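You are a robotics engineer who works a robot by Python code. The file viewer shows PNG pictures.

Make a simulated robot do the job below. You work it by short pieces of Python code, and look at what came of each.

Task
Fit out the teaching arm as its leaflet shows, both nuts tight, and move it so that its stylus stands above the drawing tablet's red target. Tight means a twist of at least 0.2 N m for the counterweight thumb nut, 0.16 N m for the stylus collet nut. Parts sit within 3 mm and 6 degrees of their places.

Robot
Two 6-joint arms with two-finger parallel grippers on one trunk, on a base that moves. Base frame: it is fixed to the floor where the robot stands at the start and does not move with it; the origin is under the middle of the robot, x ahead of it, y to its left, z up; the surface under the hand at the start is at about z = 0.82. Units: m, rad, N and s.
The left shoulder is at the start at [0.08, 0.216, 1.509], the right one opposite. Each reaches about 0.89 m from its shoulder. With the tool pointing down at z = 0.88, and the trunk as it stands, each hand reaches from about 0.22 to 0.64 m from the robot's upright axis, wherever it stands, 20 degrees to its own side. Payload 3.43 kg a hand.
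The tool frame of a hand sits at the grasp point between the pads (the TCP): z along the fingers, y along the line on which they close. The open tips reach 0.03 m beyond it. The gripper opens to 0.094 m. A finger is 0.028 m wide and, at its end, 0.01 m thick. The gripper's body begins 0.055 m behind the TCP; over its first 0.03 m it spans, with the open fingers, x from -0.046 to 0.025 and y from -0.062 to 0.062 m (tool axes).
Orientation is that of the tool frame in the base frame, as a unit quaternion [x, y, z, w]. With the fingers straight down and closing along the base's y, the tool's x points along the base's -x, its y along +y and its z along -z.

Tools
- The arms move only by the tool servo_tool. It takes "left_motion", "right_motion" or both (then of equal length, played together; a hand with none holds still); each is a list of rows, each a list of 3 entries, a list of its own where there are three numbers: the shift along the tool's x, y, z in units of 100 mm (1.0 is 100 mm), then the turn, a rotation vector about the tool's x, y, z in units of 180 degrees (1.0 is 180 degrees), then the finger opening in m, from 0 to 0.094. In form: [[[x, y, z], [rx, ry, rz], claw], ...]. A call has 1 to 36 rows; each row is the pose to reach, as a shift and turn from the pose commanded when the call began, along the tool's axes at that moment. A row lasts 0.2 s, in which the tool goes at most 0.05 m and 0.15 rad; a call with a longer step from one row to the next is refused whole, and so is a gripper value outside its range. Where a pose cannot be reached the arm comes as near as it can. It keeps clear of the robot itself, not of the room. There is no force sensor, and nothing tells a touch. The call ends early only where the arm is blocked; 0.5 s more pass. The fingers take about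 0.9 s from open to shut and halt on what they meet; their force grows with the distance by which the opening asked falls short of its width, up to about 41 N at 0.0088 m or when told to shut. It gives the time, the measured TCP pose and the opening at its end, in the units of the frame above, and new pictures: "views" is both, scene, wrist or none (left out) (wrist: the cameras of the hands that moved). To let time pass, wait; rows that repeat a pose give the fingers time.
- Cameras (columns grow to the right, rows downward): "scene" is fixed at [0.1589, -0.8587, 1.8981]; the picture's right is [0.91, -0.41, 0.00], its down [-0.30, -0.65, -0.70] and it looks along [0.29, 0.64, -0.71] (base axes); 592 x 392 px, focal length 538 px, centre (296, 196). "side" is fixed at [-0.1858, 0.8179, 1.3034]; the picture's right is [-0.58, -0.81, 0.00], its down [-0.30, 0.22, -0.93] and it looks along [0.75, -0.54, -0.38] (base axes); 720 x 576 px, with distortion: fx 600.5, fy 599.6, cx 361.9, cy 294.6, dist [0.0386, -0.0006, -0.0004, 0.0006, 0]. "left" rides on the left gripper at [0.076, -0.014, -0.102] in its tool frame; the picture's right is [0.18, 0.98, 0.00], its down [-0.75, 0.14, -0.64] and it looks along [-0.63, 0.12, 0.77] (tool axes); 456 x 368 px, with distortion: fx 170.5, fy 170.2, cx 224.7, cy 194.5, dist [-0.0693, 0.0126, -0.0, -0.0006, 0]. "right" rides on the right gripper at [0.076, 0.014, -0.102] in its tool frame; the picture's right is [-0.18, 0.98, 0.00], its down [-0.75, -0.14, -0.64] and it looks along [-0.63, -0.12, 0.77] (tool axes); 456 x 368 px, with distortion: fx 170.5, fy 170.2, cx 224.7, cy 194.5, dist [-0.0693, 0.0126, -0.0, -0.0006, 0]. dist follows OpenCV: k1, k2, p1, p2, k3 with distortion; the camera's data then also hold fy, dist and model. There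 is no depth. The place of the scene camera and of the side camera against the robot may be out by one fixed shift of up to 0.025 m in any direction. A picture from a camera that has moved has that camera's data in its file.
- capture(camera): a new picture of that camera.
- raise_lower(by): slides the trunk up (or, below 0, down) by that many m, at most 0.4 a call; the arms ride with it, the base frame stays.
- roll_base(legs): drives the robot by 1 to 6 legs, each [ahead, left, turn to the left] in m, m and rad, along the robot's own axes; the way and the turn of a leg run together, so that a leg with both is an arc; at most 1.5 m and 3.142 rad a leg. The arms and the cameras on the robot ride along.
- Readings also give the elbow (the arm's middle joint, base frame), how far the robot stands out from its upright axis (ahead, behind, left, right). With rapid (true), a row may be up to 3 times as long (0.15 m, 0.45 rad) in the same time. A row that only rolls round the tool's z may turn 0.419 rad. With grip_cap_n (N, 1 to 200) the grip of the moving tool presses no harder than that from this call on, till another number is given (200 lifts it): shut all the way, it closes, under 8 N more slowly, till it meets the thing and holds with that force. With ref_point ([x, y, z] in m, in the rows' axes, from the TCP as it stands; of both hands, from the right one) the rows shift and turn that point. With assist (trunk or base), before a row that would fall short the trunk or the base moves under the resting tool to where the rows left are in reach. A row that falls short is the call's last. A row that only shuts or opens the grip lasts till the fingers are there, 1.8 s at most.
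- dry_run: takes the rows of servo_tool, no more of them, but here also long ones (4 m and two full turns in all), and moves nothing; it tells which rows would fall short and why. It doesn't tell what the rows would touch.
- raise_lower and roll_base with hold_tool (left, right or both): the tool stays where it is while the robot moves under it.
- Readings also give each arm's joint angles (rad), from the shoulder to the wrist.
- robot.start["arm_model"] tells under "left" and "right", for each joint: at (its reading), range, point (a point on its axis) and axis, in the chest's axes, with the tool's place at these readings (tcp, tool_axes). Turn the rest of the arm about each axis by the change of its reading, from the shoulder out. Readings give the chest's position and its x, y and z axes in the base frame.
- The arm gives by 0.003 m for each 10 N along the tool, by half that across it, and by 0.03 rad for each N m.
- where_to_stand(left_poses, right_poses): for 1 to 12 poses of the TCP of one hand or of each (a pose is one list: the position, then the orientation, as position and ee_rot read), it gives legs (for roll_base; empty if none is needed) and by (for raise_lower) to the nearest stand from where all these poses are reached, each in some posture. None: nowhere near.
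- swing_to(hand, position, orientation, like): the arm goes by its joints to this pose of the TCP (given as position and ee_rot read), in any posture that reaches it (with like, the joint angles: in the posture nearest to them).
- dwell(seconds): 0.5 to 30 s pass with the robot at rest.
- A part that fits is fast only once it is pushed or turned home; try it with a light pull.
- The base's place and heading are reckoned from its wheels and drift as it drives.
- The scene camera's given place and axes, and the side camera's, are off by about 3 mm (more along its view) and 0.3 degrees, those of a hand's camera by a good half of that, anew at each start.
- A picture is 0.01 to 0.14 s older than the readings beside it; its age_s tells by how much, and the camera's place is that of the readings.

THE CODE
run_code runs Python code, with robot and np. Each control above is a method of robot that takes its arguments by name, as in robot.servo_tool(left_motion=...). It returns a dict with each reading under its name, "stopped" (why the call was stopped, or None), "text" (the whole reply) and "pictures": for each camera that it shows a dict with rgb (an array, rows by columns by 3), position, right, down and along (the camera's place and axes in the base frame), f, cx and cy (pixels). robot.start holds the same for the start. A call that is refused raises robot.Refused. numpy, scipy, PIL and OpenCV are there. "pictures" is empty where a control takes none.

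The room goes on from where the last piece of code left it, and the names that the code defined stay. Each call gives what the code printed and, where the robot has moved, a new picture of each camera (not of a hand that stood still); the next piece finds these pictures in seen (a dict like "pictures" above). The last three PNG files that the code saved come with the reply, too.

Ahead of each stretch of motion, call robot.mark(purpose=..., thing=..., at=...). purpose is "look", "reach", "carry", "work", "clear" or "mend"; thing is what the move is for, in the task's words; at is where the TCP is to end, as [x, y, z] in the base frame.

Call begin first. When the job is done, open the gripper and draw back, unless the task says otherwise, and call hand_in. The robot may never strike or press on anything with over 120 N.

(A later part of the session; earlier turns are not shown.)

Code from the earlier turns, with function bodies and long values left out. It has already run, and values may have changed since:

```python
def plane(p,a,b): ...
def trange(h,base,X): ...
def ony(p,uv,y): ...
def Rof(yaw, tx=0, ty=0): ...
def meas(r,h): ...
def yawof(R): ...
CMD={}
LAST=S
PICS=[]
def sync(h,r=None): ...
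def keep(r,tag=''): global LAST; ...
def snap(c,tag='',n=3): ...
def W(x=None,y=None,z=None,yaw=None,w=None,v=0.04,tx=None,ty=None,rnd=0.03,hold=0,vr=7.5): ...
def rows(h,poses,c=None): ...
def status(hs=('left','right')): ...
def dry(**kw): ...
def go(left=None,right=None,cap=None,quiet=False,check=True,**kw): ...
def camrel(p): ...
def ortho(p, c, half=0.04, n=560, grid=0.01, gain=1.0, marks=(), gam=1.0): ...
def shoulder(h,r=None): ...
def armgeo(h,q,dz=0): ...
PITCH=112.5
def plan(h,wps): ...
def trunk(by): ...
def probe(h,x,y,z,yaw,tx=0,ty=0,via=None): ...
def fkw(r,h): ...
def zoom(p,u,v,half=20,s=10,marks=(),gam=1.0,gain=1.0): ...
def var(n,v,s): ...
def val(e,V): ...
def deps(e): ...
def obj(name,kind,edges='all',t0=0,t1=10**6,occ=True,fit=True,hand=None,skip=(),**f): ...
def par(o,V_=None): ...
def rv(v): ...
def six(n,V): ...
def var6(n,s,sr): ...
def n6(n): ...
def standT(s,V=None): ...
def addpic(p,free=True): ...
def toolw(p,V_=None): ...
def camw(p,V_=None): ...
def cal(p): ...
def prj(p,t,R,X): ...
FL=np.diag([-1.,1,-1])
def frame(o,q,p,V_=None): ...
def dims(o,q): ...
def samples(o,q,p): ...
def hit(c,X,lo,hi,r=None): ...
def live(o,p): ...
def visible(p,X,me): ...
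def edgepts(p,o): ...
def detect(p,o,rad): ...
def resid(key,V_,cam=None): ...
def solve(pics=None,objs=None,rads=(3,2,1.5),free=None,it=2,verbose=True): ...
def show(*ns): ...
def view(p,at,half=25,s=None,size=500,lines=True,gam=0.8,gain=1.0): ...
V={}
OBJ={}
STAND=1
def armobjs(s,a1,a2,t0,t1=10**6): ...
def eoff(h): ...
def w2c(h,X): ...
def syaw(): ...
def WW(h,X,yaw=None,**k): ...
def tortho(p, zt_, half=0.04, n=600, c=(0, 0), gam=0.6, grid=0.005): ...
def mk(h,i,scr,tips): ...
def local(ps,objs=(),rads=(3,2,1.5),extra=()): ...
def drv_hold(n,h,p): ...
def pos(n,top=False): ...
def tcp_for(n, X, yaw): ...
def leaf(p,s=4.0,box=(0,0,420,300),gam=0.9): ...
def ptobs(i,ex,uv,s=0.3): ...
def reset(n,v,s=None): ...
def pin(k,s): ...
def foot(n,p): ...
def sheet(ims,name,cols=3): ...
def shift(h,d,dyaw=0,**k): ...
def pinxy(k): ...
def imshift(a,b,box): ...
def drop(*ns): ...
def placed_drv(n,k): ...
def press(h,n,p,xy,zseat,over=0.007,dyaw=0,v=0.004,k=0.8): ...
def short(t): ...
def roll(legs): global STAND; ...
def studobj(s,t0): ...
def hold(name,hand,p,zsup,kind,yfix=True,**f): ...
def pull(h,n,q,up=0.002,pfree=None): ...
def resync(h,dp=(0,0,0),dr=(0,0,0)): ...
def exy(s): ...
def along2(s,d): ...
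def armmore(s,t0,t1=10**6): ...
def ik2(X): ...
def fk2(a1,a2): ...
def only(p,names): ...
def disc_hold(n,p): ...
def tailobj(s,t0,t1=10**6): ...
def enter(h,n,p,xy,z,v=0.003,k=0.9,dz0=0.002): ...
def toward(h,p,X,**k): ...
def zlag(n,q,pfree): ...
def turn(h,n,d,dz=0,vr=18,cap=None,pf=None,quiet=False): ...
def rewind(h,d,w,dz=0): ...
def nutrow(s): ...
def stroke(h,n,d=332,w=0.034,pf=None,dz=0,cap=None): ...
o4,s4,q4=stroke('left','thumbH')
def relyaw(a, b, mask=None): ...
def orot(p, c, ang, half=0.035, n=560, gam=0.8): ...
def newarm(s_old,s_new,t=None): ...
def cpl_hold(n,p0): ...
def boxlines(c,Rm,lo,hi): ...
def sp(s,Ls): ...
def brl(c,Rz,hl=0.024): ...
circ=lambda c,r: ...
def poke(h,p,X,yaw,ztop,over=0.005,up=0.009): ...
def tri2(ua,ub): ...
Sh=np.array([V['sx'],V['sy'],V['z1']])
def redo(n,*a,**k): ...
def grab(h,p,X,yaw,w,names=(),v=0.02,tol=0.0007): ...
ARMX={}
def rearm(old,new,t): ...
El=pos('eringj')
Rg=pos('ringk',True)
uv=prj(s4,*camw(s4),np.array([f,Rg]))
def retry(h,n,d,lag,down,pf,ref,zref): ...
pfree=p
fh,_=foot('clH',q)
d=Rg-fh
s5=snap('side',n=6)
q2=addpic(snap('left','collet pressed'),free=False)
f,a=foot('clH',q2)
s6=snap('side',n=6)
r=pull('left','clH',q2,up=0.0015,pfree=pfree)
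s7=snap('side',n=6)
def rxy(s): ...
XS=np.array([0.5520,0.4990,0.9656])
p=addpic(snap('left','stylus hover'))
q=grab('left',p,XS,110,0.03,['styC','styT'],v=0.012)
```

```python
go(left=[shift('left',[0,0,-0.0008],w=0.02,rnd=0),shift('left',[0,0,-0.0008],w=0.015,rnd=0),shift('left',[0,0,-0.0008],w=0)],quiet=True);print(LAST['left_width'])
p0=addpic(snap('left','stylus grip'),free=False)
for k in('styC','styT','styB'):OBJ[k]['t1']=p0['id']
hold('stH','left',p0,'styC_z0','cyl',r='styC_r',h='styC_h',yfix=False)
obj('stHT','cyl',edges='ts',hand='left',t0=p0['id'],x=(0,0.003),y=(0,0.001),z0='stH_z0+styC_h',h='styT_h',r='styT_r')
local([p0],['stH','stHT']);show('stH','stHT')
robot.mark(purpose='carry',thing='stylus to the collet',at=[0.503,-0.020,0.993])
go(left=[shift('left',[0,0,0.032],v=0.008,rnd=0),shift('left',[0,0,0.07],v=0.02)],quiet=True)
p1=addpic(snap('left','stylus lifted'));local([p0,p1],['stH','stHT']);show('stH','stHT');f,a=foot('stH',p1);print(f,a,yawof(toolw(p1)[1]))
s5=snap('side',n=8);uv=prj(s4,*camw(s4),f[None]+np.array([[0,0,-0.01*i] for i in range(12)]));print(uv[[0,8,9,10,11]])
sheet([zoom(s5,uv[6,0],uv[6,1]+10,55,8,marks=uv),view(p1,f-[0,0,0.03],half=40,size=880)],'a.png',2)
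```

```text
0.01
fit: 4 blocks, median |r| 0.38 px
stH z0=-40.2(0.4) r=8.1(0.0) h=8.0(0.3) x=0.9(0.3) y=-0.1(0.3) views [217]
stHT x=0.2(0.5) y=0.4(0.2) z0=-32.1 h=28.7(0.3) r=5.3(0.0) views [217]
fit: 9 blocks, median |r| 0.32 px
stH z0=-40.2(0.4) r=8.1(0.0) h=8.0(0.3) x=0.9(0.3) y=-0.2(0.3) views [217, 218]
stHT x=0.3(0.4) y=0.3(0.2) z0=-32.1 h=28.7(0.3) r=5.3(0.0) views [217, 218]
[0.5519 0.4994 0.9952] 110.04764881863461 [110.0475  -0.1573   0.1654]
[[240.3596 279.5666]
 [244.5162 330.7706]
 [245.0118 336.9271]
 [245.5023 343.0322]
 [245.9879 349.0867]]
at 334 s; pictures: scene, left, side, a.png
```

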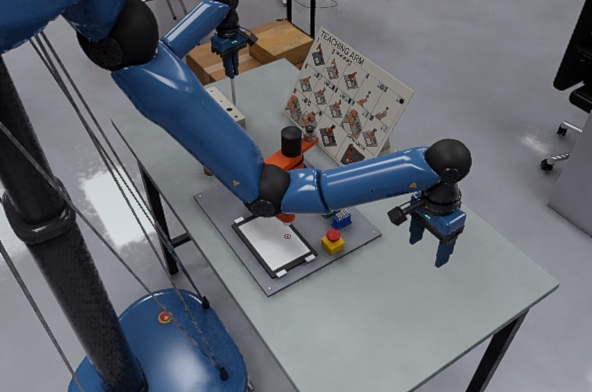

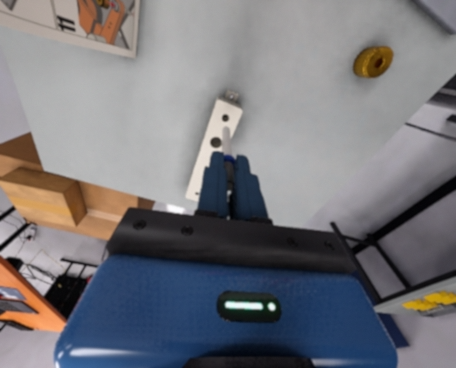

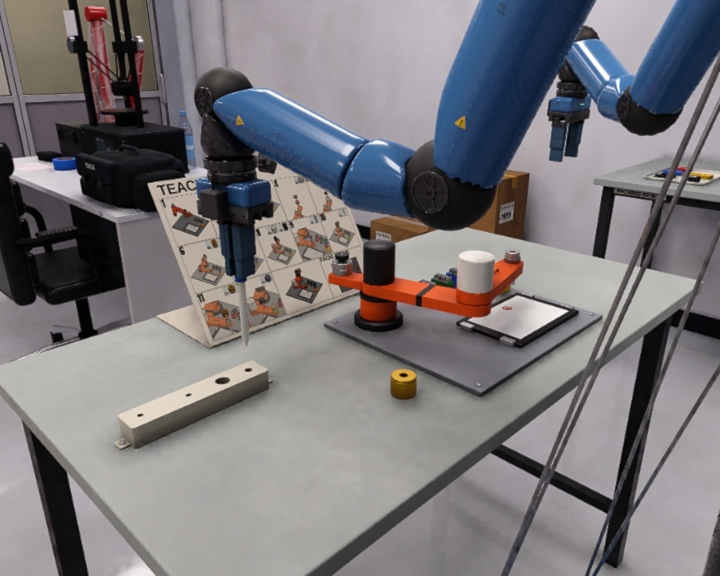

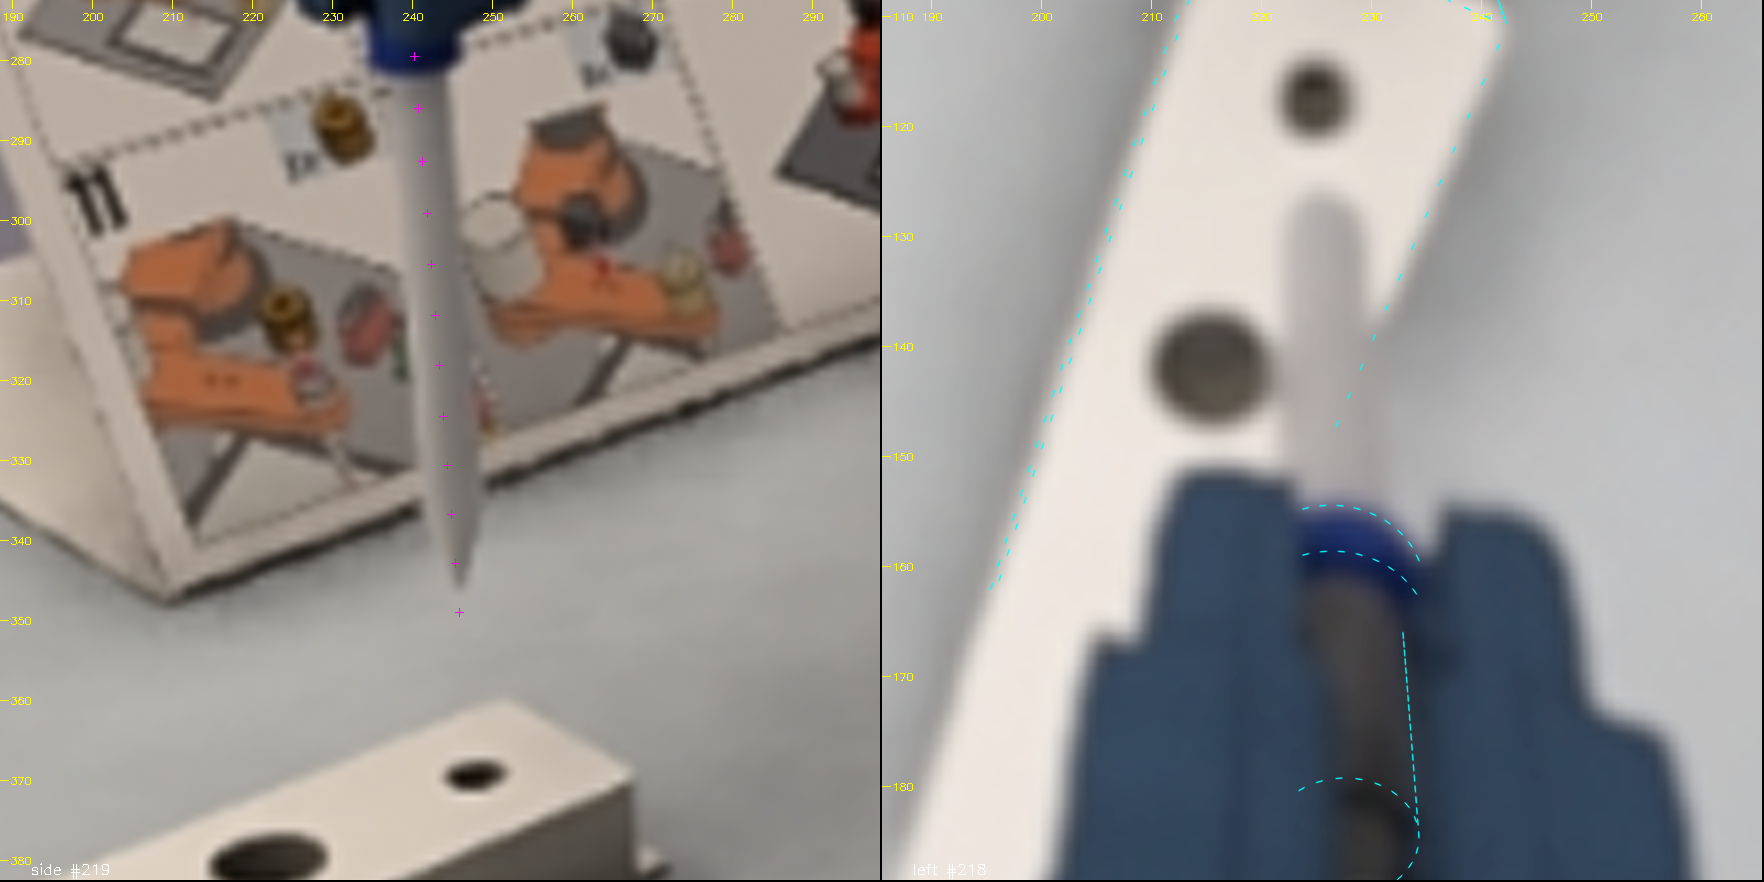

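```python
obj('stB','cyl',edges='sb',hand='left',t0=p1['id'],x=(0.0007,0.002),y=(0,0.002),z0='stH_z0-0.091',h=0.04,r='styT_r')
local([p1],['stB']);show('stB')
def tipW(h,off,X,yaw,**k):
    # off: the tip in the held-object frame; lean outward only as far as the wrist's limit needs
    t=0.
    while True:
        c=np.r_[w2c(h,X),yaw-syaw(),0,0]
        for i in range(3):
            rad=armgeo(h,c)['rad'];c[4:6]=np.array([rad[1],-rad[0]])*t
            c[:3]=w2c(h,np.array(X)-Rof(yaw,*c[4:6])@FL@off)
        if armgeo(h,c)['pitch']<=PITCH-0.02 or t>30:break
        t+=0.1
    print('tilt %.1f'%t,c.round(4));return W(c[0],c[1],c[2],c[3],tx=c[4],ty=c[5],**k)
tip=np.array([V['stB_x'],V['stB_y'],V['stH_z0']-0.105]);Ct=pos('clPk',True);print(tip,Ct)
w=[tipW('left',tip,[0.548,0.34,0.915],110,v=0.04),tipW('left',tip,[0.538,0.17,0.938],110,v=0.04),tipW('left',tip,[0.555,0.03,0.966],110,v=0.04),tipW('left',tip,Ct+[0.022,-0.004,0.014],110,v=0.025,rnd=0.012),tipW('left',tip,Ct+[0,0,0.005],110,v=0.008)]
dry(left=w)
for c in plan('left',w): 
    T=c[:3]+eoff('left')+Rof(*c[3:6])@FL@tip;print(T.round(3),c[4:6].round(1),'covers %.3f %.3f'%(np.linalg.norm(T[:2]-Sh[:2]),np.linalg.norm(T[:2]-El[:2])))
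```

```text
fit: 6 blocks, median |r| 0.26 px
stB x=1.9(0.4) y=0.1(0.2) z0=-131.2 h=40.0 r=5.3(0.0) views [218]
[ 0.0019  0.0001 -0.1452] [ 0.5027 -0.0197  0.9529]
tilt 4.8 [  0.5367   0.3407   1.0596 110.0269   0.0547  -4.7997]
tilt 8.4 [  0.5193   0.1791   1.0817 110.0269  -3.2478  -7.7467]
tilt 7.4 [  0.5409   0.042    1.1101 110.0269  -4.4097  -5.9426]
tilt 5.8 [  0.515   -0.0127   1.1115 110.0269  -3.9766  -4.2222]
tilt 6.3 [  0.4923  -0.0076   1.1024 110.0269  -4.4287  -4.4807]
left 18 rows: every row is in reach
[0.551 0.483 0.892] [ 0.  -0.6] covers 0.285 0.365
[0.55  0.445 0.898] [ 0.  -1.7] covers 0.248 0.328
[0.549 0.406 0.904] [ 0.  -2.9] covers 0.212 0.292
[0.548 0.368 0.911] [ 0. -4.] covers 0.176 0.255
[0.548 0.329 0.917] [-0.2 -5.2] covers 0.141 0.219
[0.546 0.288 0.922] [-1.  -6.2] covers 0.108 0.183
[0.544 0.248 0.928] [-1.9 -6.9] covers 0.084 0.149
[0.541 0.207 0.933] [-2.6 -7.3] covers 0.075 0.117
[0.54  0.167 0.939] [-3.3 -7.8] covers 0.084 0.096
[0.545 0.128 0.947] [-3.9 -7.9] covers 0.105 0.094
[0.55  0.089 0.955] [-4.4 -7.6] covers 0.134 0.108
[0.553 0.051 0.962] [-4.5 -6.6] covers 0.166 0.131
[0.547 0.019 0.966] [-4.4 -5.7] covers 0.198 0.149
[ 0.536 -0.004  0.967] [-4.3 -5. ] covers 0.223 0.161
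[ 0.522 -0.02   0.966] [-4.1 -4.3] covers 0.244 0.168
[ 0.513 -0.021  0.962] [-4.2 -4.4] covers 0.248 0.165
[ 0.506 -0.019  0.959] [-4.4 -4.4] covers 0.249 0.161
[ 0.503 -0.019  0.958] [-4.4 -4.5] covers 0.250 0.159
at 334 s; pictures: scene, side
```

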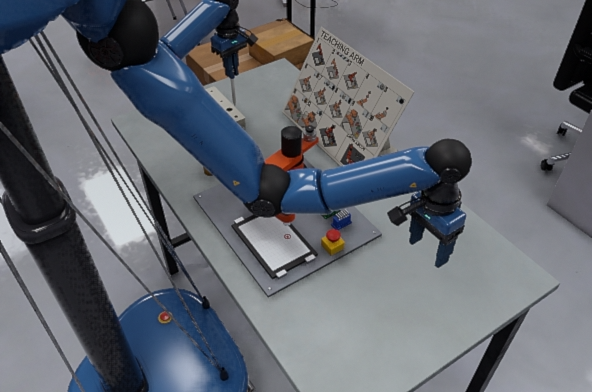

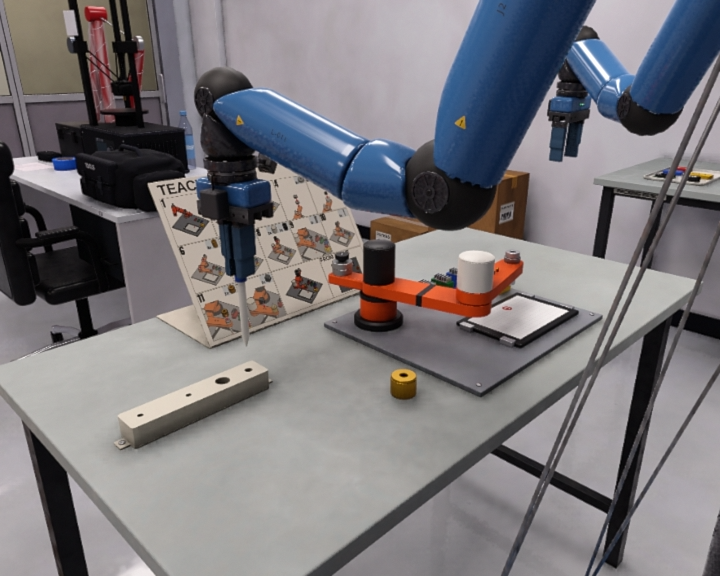

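```python
tip=np.array([0.0008,0,V['stH_z0']-0.105]);OBJ['stB']['fit']=False;reset('stB_x',0.0008)
PITCH=113.4
w=[tipW('left',tip,[0.548,0.34,0.915],110,v=0.04),tipW('left',tip,[0.536,0.17,0.936],110,v=0.04),tipW('left',tip,[0.555,0.03,0.966],110,v=0.04),tipW('left',tip,Ct+[0.022,-0.004,0.014],110,v=0.025,rnd=0.012),tipW('left',tip,Ct+[0,0,0.005],110,v=0.007)]
dry(left=w)
go(left=w)
rearm('k','l',len(PICS))
for k in('sringl','eringl'):OBJ[k]['t1']=0
p=addpic(snap('left','stylus above collet'));s5=addpic(snap('side',n=8));only(s5,['ringl','clPl','clPol','wcPl','thumbPl','w2Pl'])
local([p,s5],extra=['a1l','a2l','clz']);show('ringl','clPl');Ct=pos('clPl',True)
tipof=lambda p:toolw(p)[0]+toolw(p)[1]@FL@tip
f=tipof(p);print(f,(Ct-f)*1000,yawof(toolw(p)[1]))
uv=prj(s5,*camw(s5),np.array([f,Ct]))
sheet([view(p,Ct,half=30,size=640),zoom(p,*prj(p,*camw(p),Ct[None])[0],20,16,marks=prj(p,*camw(p),np.array([f,Ct]))),zoom(s5,uv[0,0],uv[0,1],20,16,marks=uv)],'a.png',3)
```

```text
tilt 3.7 [  0.539    0.3417   1.0598 110.0269   0.0509  -3.6997]
tilt 7.1 [  0.5199   0.1787   1.08   110.0269  -2.7467  -6.5472]
tilt 5.9 [  0.5435   0.0407   1.1104 110.0269  -3.5115  -4.7412]
tilt 4.1 [  0.5176  -0.0147   1.1117 110.0269  -2.809   -2.9866]
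tilt 4.8 [  0.4945  -0.0093   1.1026 110.0269  -3.372   -3.4161]
left 19 rows: every row is in reach
left at [ 0.4931 -0.0122  1.103 ] yaw,tilt [109.98  -3.33  -3.55] err mm/deg [-1.44 -2.87  0.4  -0.05  0.05 -0.13] w 0.01 q [-0.944, 0.408, 0.0, 1.655, 0.0, -1.976, 2.704]
t 338.3 trunk [-0.84, 0.0] chest [0.1, 0.1104, 1.5077] stopped None
fit: 24 blocks, median |r| 0.28 px
ringl x=503.2 y=-19.8 z0=932.5(0.4) h=9.3(0.1) r=15.0(0.0) views [220, 221]
clPl x=503.2 y=-19.8 z0=941.7(0.3) h=9.4(0.2) r=12.6(0.0) views [220, 221]
[ 0.5023 -0.0218  0.9586] [ 0.8984  1.9151 -7.416 ] [109.9608  -3.486   -3.5669]
at 338 s; pictures: scene, left, side, a.png
```

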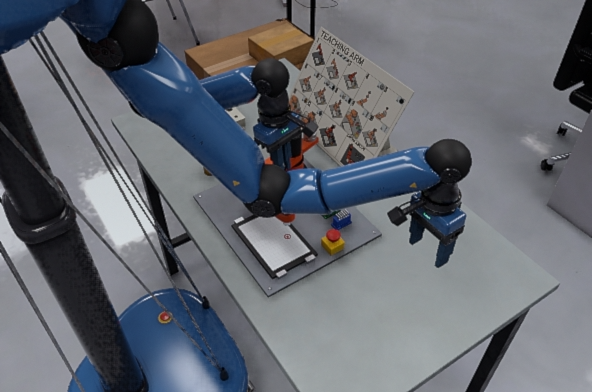

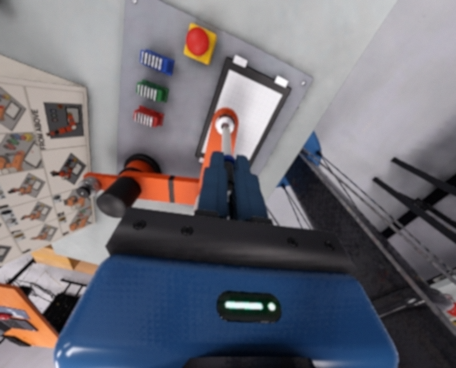

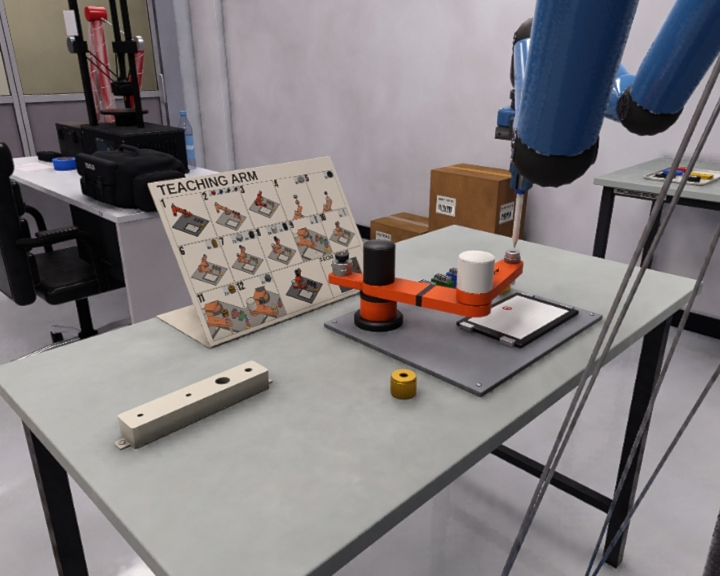

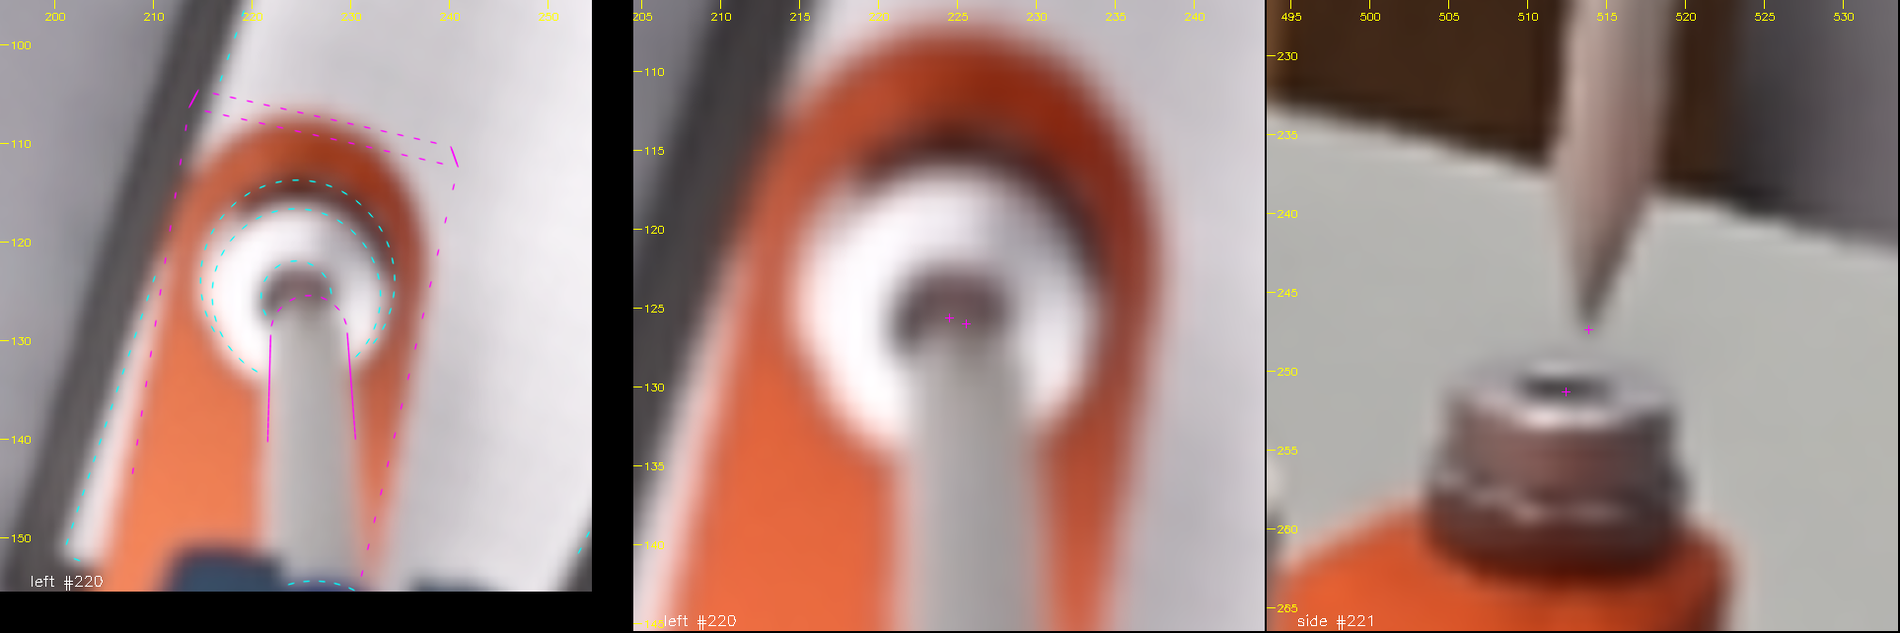

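```python
def c2w(h,c):
    Rs,ts=standT(STAND);return Rs@(c[:3]+eoff(h))+ts
def cmdtip(h):c=CMD[h];return c2w(h,c)+Rof(c[3]+syaw(),*c[4:6])@FL@tip
err=f-cmdtip('left');print(err*1000)
e2=err*np.array([0.8,0.8,1])
w=[tipW('left',tip,Ct-e2+[0,0,0.003],110,v=0.003,rnd=0,vr=1.5),tipW('left',tip,Ct-e2+[0,0,-0.0025],110,v=0.003,rnd=0,vr=1.2),tipW('left',tip,Ct-e2+[0,0,-0.008],110,v=0.003,rnd=0,vr=1.2)]
go(left=w)
p=addpic(snap('left','stylus tip in'));s5=snap('side',n=8);local([p]);f=tipof(p);print(f,(Ct-f)*1000,yawof(toolw(p)[1]))
uv=prj(s4,*camw(s4),np.array([f,Ct]))
sheet([view(p,Ct,half=20,size=640),zoom(s5,uv[1,0],uv[1,1],20,16,marks=uv)],'a.png',3)
```

```text
[-0.3603 -2.0097  0.5898]
tilt 3.5 [  0.4977  -0.0101   1.0984 110.0269  -2.4484  -2.501 ]
tilt 1.7 [  0.5009  -0.0133   1.0931 110.0269  -1.1892  -1.2148]
tilt 0.0 [  0.504   -0.0164   1.0876 110.0269  -0.      -0.    ]
left at [ 0.5038 -0.019   1.0881] yaw,tilt [109.95  -0.23  -0.12] err mm/deg [-0.22 -2.65  0.46 -0.08 -0.23 -0.12] w 0.01 q [-0.939, 0.473, 0.0, 1.504, 0.0, -1.974, 2.698]
t 340.3 trunk [-0.84, 0.0] chest [0.1003, 0.1104, 1.5077] stopped None
fit: 20 blocks, median |r| 0.24 px
[ 0.5038 -0.0201  0.9433] [-0.6625  0.2584  7.8602] [109.9617  -0.1984  -0.1616]
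at 340 s; pictures: scene, left, side, a.png
```

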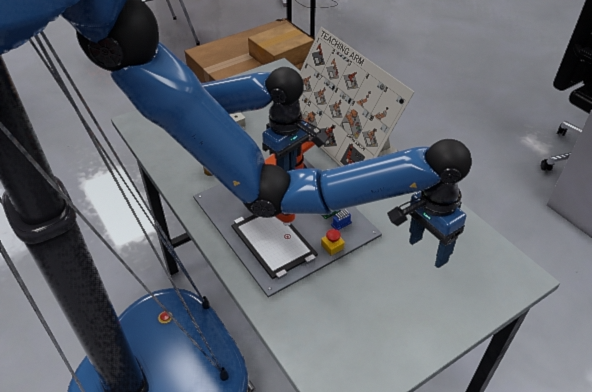

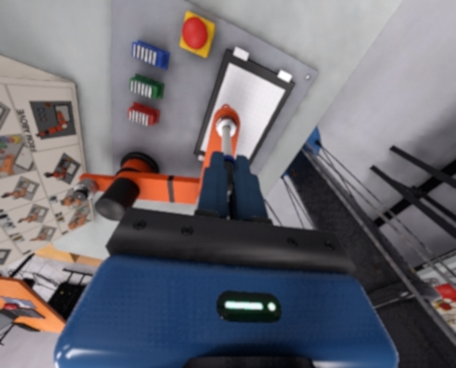

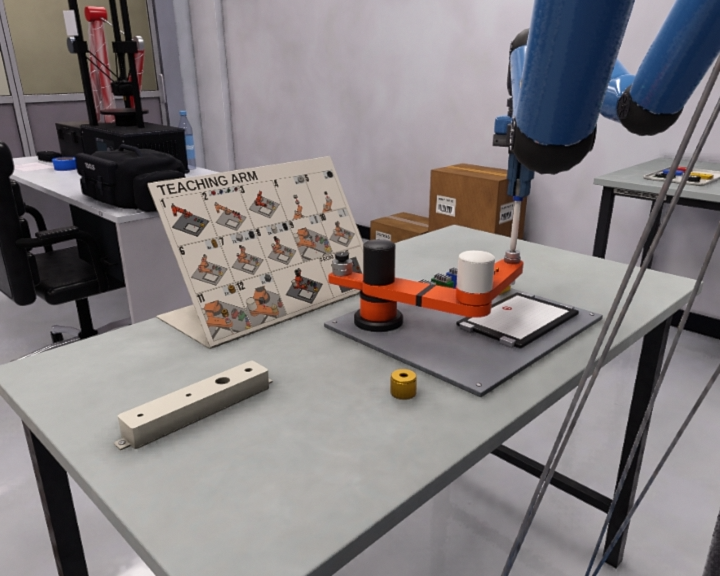

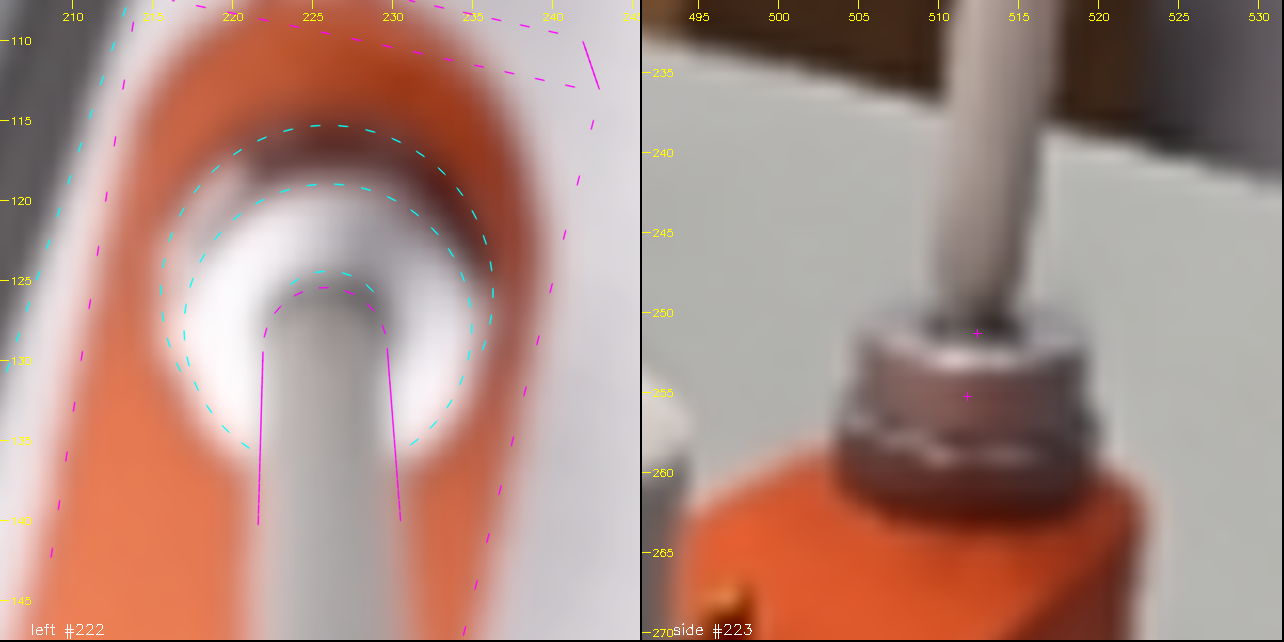

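```python
PITCH=112.5;pfree=p
go(left=[shift('left',[-0.0005,0.0002,-0.002],v=0.002,rnd=0),shift('left',[-0.0005,0.0002,-0.014],v=0.003)],quiet=True)
q=addpic(snap('left','stylus in'),free=False);local([q]);f=tipof(q);lag=zlag('',q,pfree);print(f,(Ct-f)*1000,yawof(toolw(q)[1]),lag)
if abs(lag)<0.0012:
    fc,_=foot('stH',q);d=Ct-fc
    go(left=[shift('left',[d[0]*0.5,d[1]*0.5,d[2]+0.008],v=0.01,rnd=0),shift('left',[d[0]*0.5,d[1]*0.5,d[2]-0.0005],v=0.003)],quiet=True)
    q=addpic(snap('left','stylus seated'),free=False);local([q]);fc,_=foot('stH',q);print(fc,(Ct-fc)*1000,yawof(toolw(q)[1]),zlag('',q,pfree));f=tipof(q)
s5=snap('side',n=8);uv=prj(s4,*camw(s4),np.array([f,Ct,pos('target')]))
sheet([view(q,Ct,half=45,size=640),zoom(s5,uv[1,0],uv[1,1]+25,40,8,marks=uv)],'a.png',3)
```

```text
fit: 21 blocks, median |r| 0.24 px
[ 0.5024 -0.0198  0.9291] [ 0.7915 -0.0138 22.0036] [110.0062  -0.1436  -0.2233] -0.00014377577767921146
fit: 18 blocks, median |r| 0.26 px
[ 0.5032 -0.02    0.9528] [-0.0426  0.1176 -1.632 ] [109.9885  -0.1092  -0.1593] 0.0019875244120070024
at 345 s; pictures: scene, left, side, a.png
```

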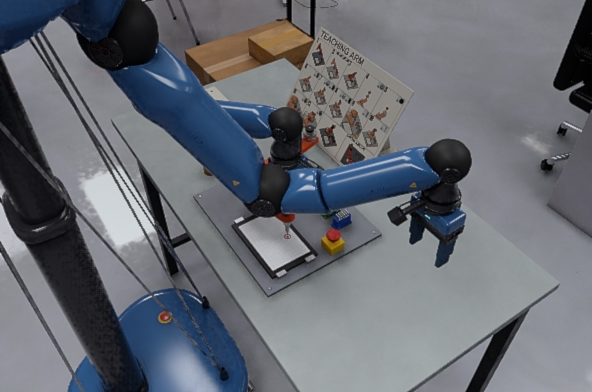

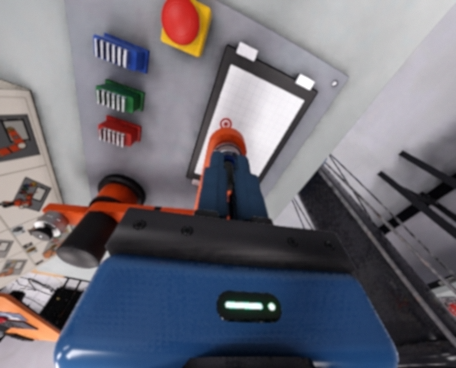

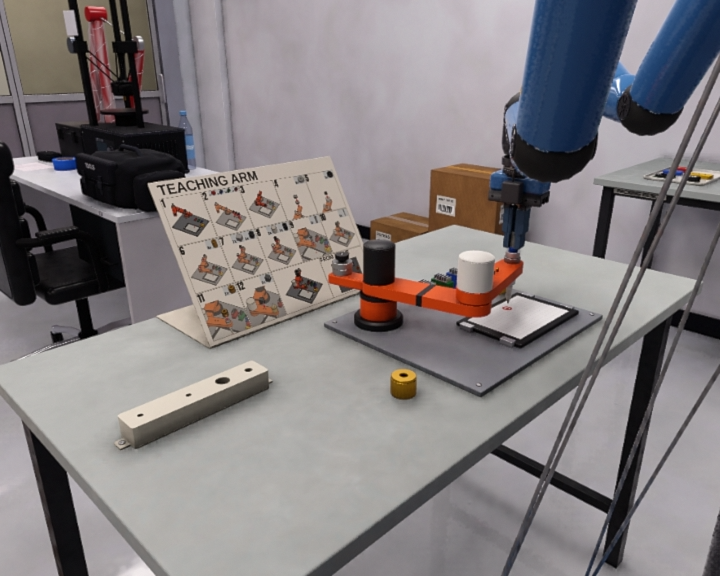

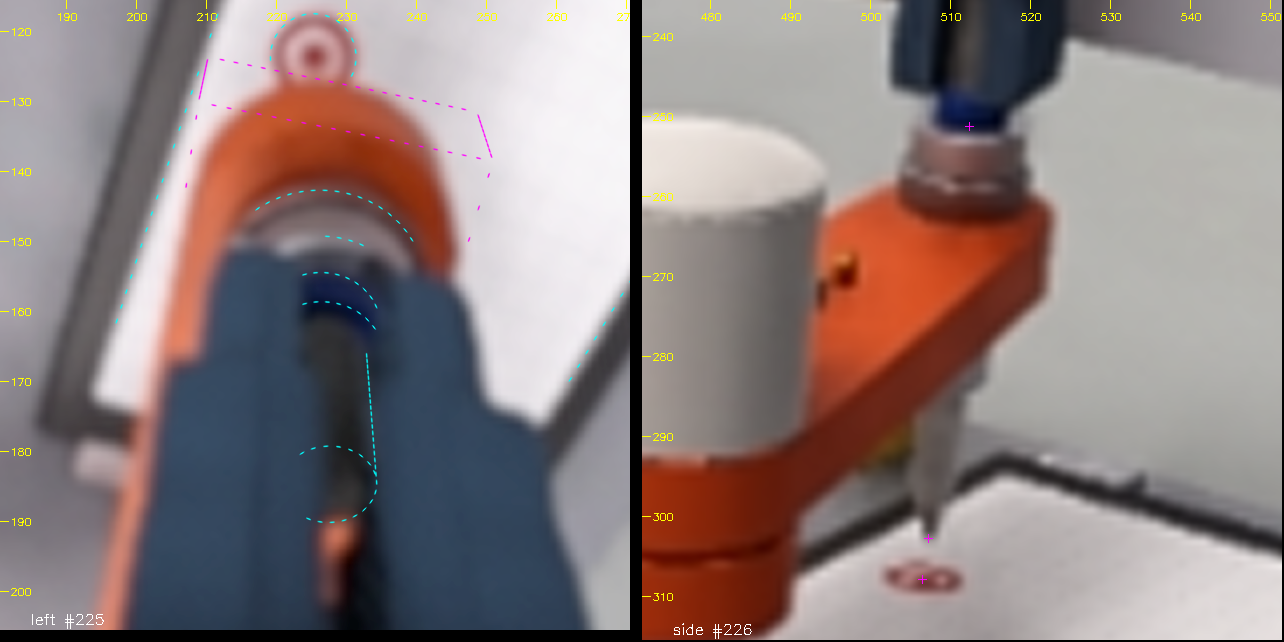

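```python
robot.mark(purpose='work',thing='press the stylus home',at=[0.503,-0.020,0.992])
go(left=[shift('left',[0,0,-0.004],v=0.004)],quiet=True)
q2=addpic(snap('left','stylus pressed'),free=False);local([q2]);fc,_=foot('stH',q2);print(fc,zlag('',q2,pfree))
robot.mark(purpose='clear',thing='stylus',at=[0.503,-0.020,1.05])
go(left=[shift('left',[0,0,0.0055],v=0.006,rnd=0),shift('left',[0,0,0.0055],w=0.026,rnd=0)],quiet=True)
drop('stH','stHT','stB')
ARMX['stC']=lambda s,t:obj('stC'+s,'cyl',edges='t',t0=t,x=rxy(s)[0],y=rxy(s)[1],z0='clz+colh_h',h='styC_h',r='styC_r',fit=False)
ARMX['stC']('l',len(PICS))
obj('stT','cyl',edges='ts',t0=len(PICS),x=(Ct[0],0.0015),y=(Ct[1],0.0015),z0=0.9605,h=(0.0287,0.001),r='styT_r')
r=addpic(snap('left','stylus free'),free=False);local([r],['stT']);show('stT')
robot.mark(purpose='reach',thing='collet nut',at=[0.405,0.318,0.856])
N=pos('cnut')
w=[shift('left',[0,0,0.055],v=0.025,rnd=0.015),WW('left',[0.465,0.13,1.05],116,w=0.055,v=0.04),WW('left',N+[0.012,-0.035,0.185],122,v=0.04),WW('left',N+[0,0,0.09],122,v=0.03)]
dry(left=w+[WW('left',N+[0,0,0.036],122)])
go(left=w)
p=addpic(snap('left','nut hover'));local([p],['cnut']);show('cnut')
sheet([view(p,N,half=45,size=640),ortho(cal(p),pos('cnut',True),0.025,n=640,grid=0.005),view(r,Ct,half=40,size=640)],'a.png',3)
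```

```text
fit: 18 blocks, median |r| 0.25 px
[ 0.5033 -0.02    0.9526] 0.005861687756936629
fit: 17 blocks, median |r| 0.25 px
stT x=502.0(0.4) y=-20.9(0.6) z0=960.5 h=28.6(0.8) r=5.3(0.0) views [228]
left 16 rows: every row is in reach
left at [0.4041 0.3163 0.9074] yaw,tilt [122.26  -0.1    0.06] err mm/deg [-1.29 -4.56 -0.59  0.23 -0.1   0.06] w 0.0541 q [-0.23, -0.258, 0.0, 1.836, 0.002, -1.58, 2.201]
t 349.7 trunk [-0.84, 0.0] chest [0.1001, 0.1097, 1.508] stopped None
fit: 49 blocks, median |r| 0.30 px
cnut x=405.1(0.0) y=318.3(0.0) z0=818.2(0.4) h=30.5(0.1) r=18.6(0.0) views [182, 137, 141, 215, 216, 217, 218, 229]
at 350 s; pictures: scene, left, side, a.png
```

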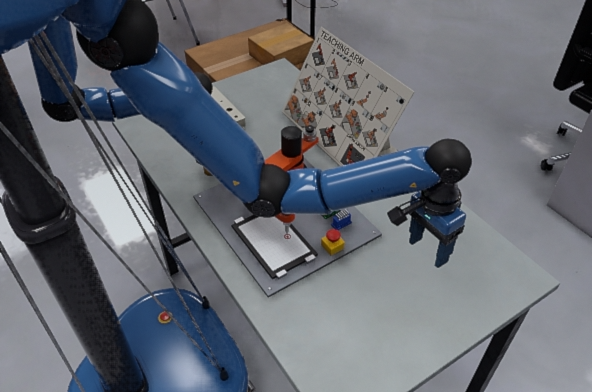

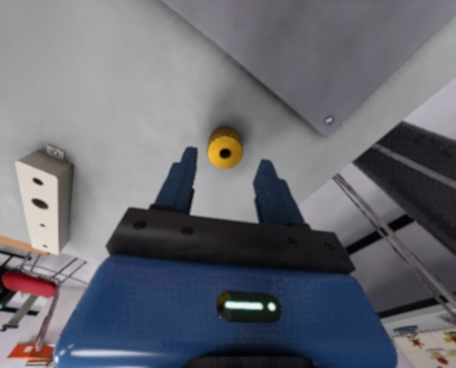

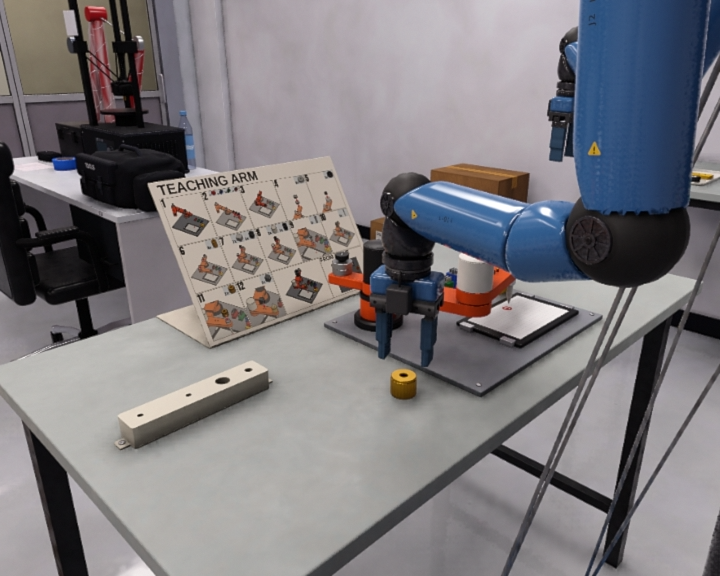

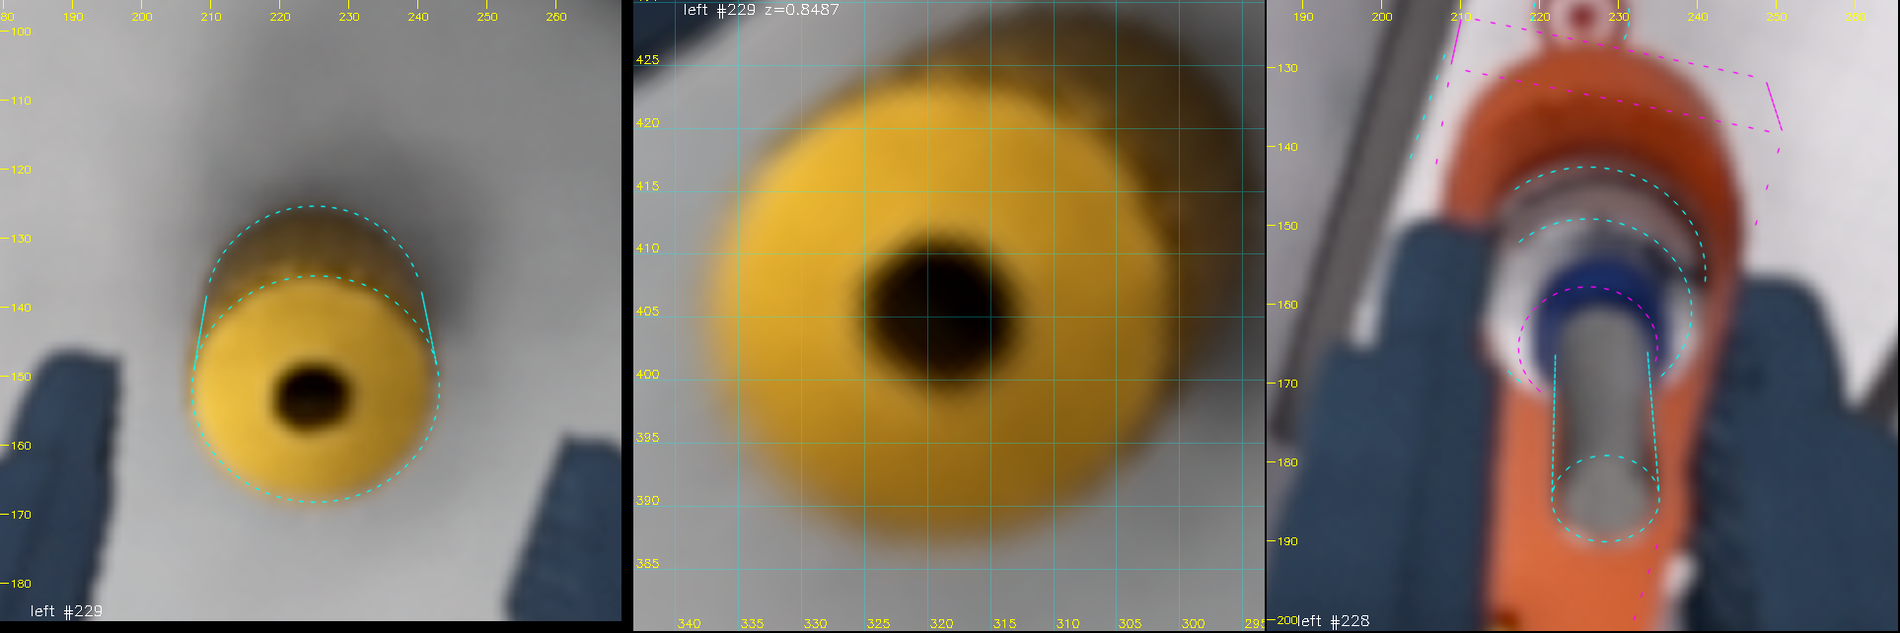

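```python
obj('cnuto','cyl',edges='t',occ=False,t0=p['id'],x='cnut_x',y='cnut_y',z0='zt+cnut_h',h=0,r=(0.006,0.001))
q=grab('left',p,pos('cnut')+[0,0,0.038],122,0.05,['cnut','cnuto']);show('cnut','cnuto')
go(left=[W(w=0)],quiet=True);print(LAST['left_width'])
p0=addpic(snap('left','nut grip'),free=False)
for k in('cnut','cnuto'):OBJ[k]['t1']=p0['id']
hold('nH','left',p0,'zt','cyl',r='cnut_r',h='cnut_h',yfix=False)
obj('nHo','cyl',edges='t',hand='left',occ=False,t0=p0['id'],x='nH_x',y='nH_y',z0='nH_z0+cnut_h',h=0,r='cnuto_r')
local([p0],['nH']);show('nH')
robot.mark(purpose='carry',thing='collet nut to the stylus',at=[0.503,-0.020,0.977])
St=pos('stT',True)
go(left=[shift('left',[0,0,0.05],v=0.025),WW('left',[0.425,0.27,1.03],v=0.045),WW('left',[0.46,0.13,1.052],v=0.04),WW('left',[St[0]-0.018,St[1]+0.03,1.044],122,v=0.03)])
OBJ['stCl']['t1']=len(PICS)
p=addpic(snap('left','nut before stylus'));local([p0,p],['nH','stT']);show('nH','stT','ringl')
s5=snap('side',n=8);uv=prj(s4,*camw(s4),np.array([pos('stT',True),Ct,pos('target')]))
sheet([view(p,Ct+[0,0,0.02],half=40,size=640),zoom(s5,uv[1,0],uv[1,1]+18,45,7,marks=uv)],'a.png',3)
```

```text
fit: 54 blocks, median |r| 0.30 px
at [0.4047 0.3188 0.8557] [121.6214  -0.0869   0.0017] off [ 0.4824 -0.469   0.5368]
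cnut x=405.2(0.0) y=318.3(0.0) z0=818.2(0.4) h=30.5(0.1) r=18.6(0.0) views [137, 141, 215, 216, 217, 218, 229, 230]
cnuto x=405.2(0.0) y=318.3(0.0) z0=848.7 h=0.0 r=5.8(0.1) views [229, 230]
0.0374
fit: 4 blocks, median |r| 0.30 px
nH z0=-38.0(0.3) r=18.6(0.0) h=30.5(0.1) x=0.2(0.3) y=-0.1(0.1) views [231]
left at [0.4836 0.0095 1.044 ] yaw,tilt [122.    -0.21  -0.14] err mm/deg [-0.77 -2.36  0.12 -0.02 -0.21 -0.14] w 0.0374 q [-0.927, 0.349, 0.0, 1.557, 0.002, -1.904, 2.897]
t 355.2 trunk [-0.84, 0.0] chest [0.1001, 0.1098, 1.508] stopped None
fit: 26 blocks, median |r| 0.28 px
nH z0=-37.8(0.3) r=18.6(0.0) h=30.5(0.1) x=0.1(0.2) y=-0.1(0.1) views [231, 232]
stT x=502.1(0.2) y=-20.8(0.3) z0=960.5 h=28.4(0.6) r=5.3(0.0) views [228, 232]
ringl x=503.2 y=-19.8 z0=932.5(0.4) h=9.3(0.1) r=15.0(0.0) views [220, 221, 222, 224, 225, 227, 228, 232]
at 355 s; pictures: scene, left, side, a.png
```

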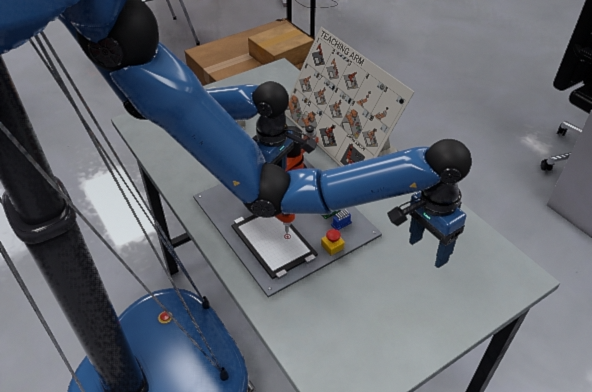

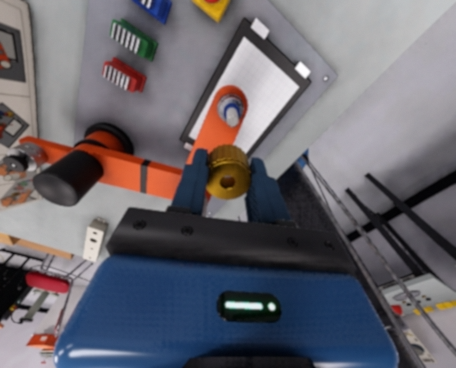

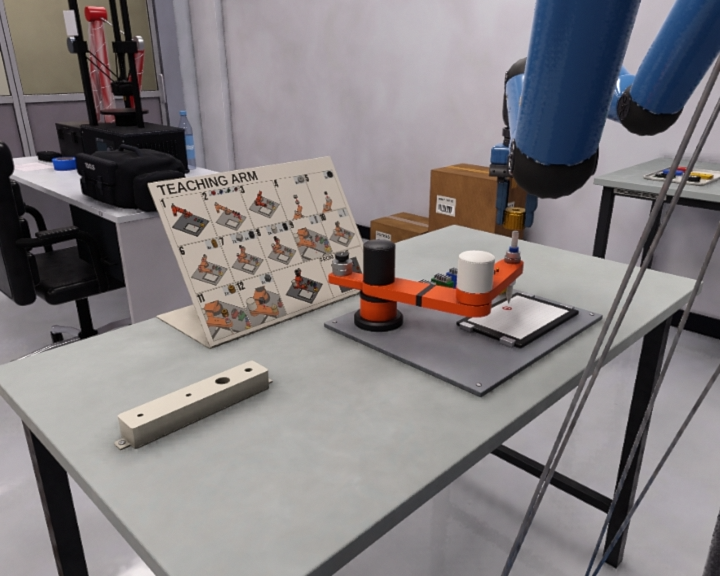

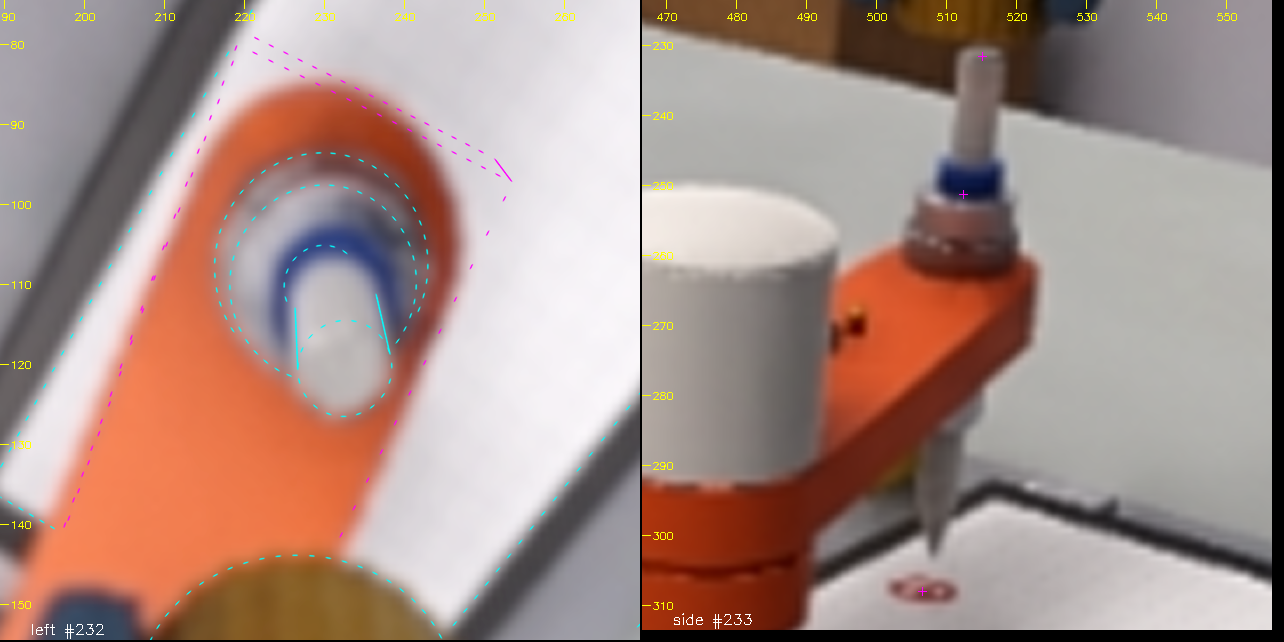

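```python
St=pos('stT',True);f,_=foot('nH',p);d=St-f;OBJ['stT']['t1']=len(PICS)
for k in('clPl','clPol'):OBJ[k]['t1']=len(PICS)
go(left=[shift('left',[d[0],d[1],d[2]+0.009],v=0.014,rnd=0.004),shift('left',[d[0],d[1],0.9662-f[2]],v=0.008)],quiet=True)
p=addpic(snap('left','nut over stylus'));local([p]);f,_=foot('nH',p);top=toolw(p)[0]+toolw(p)[1]@FL@pos('nH',True);print(f,top,(St-top)*1000,yawof(toolw(p)[1]))
s5=snap('side',n=8)
sheet([view(p,top,half=30,size=640),zoom(p,*prj(p,*camw(p),top[None])[0],16,20,gam=0.5,marks=prj(p,*camw(p),np.array([top,St]))),zoom(s5,uv[1,0],uv[1,1]-8,25,13,marks=uv)],'a.png',3)
```

```text
fit: 19 blocks, median |r| 0.30 px
[ 0.5024 -0.0201  0.9666] [ 0.5024 -0.0201  0.9971] [-0.2483 -0.7381 -8.2768] [121.987   -0.1532  -0.0546]
at 357 s; pictures: scene, left, side, a.png
```

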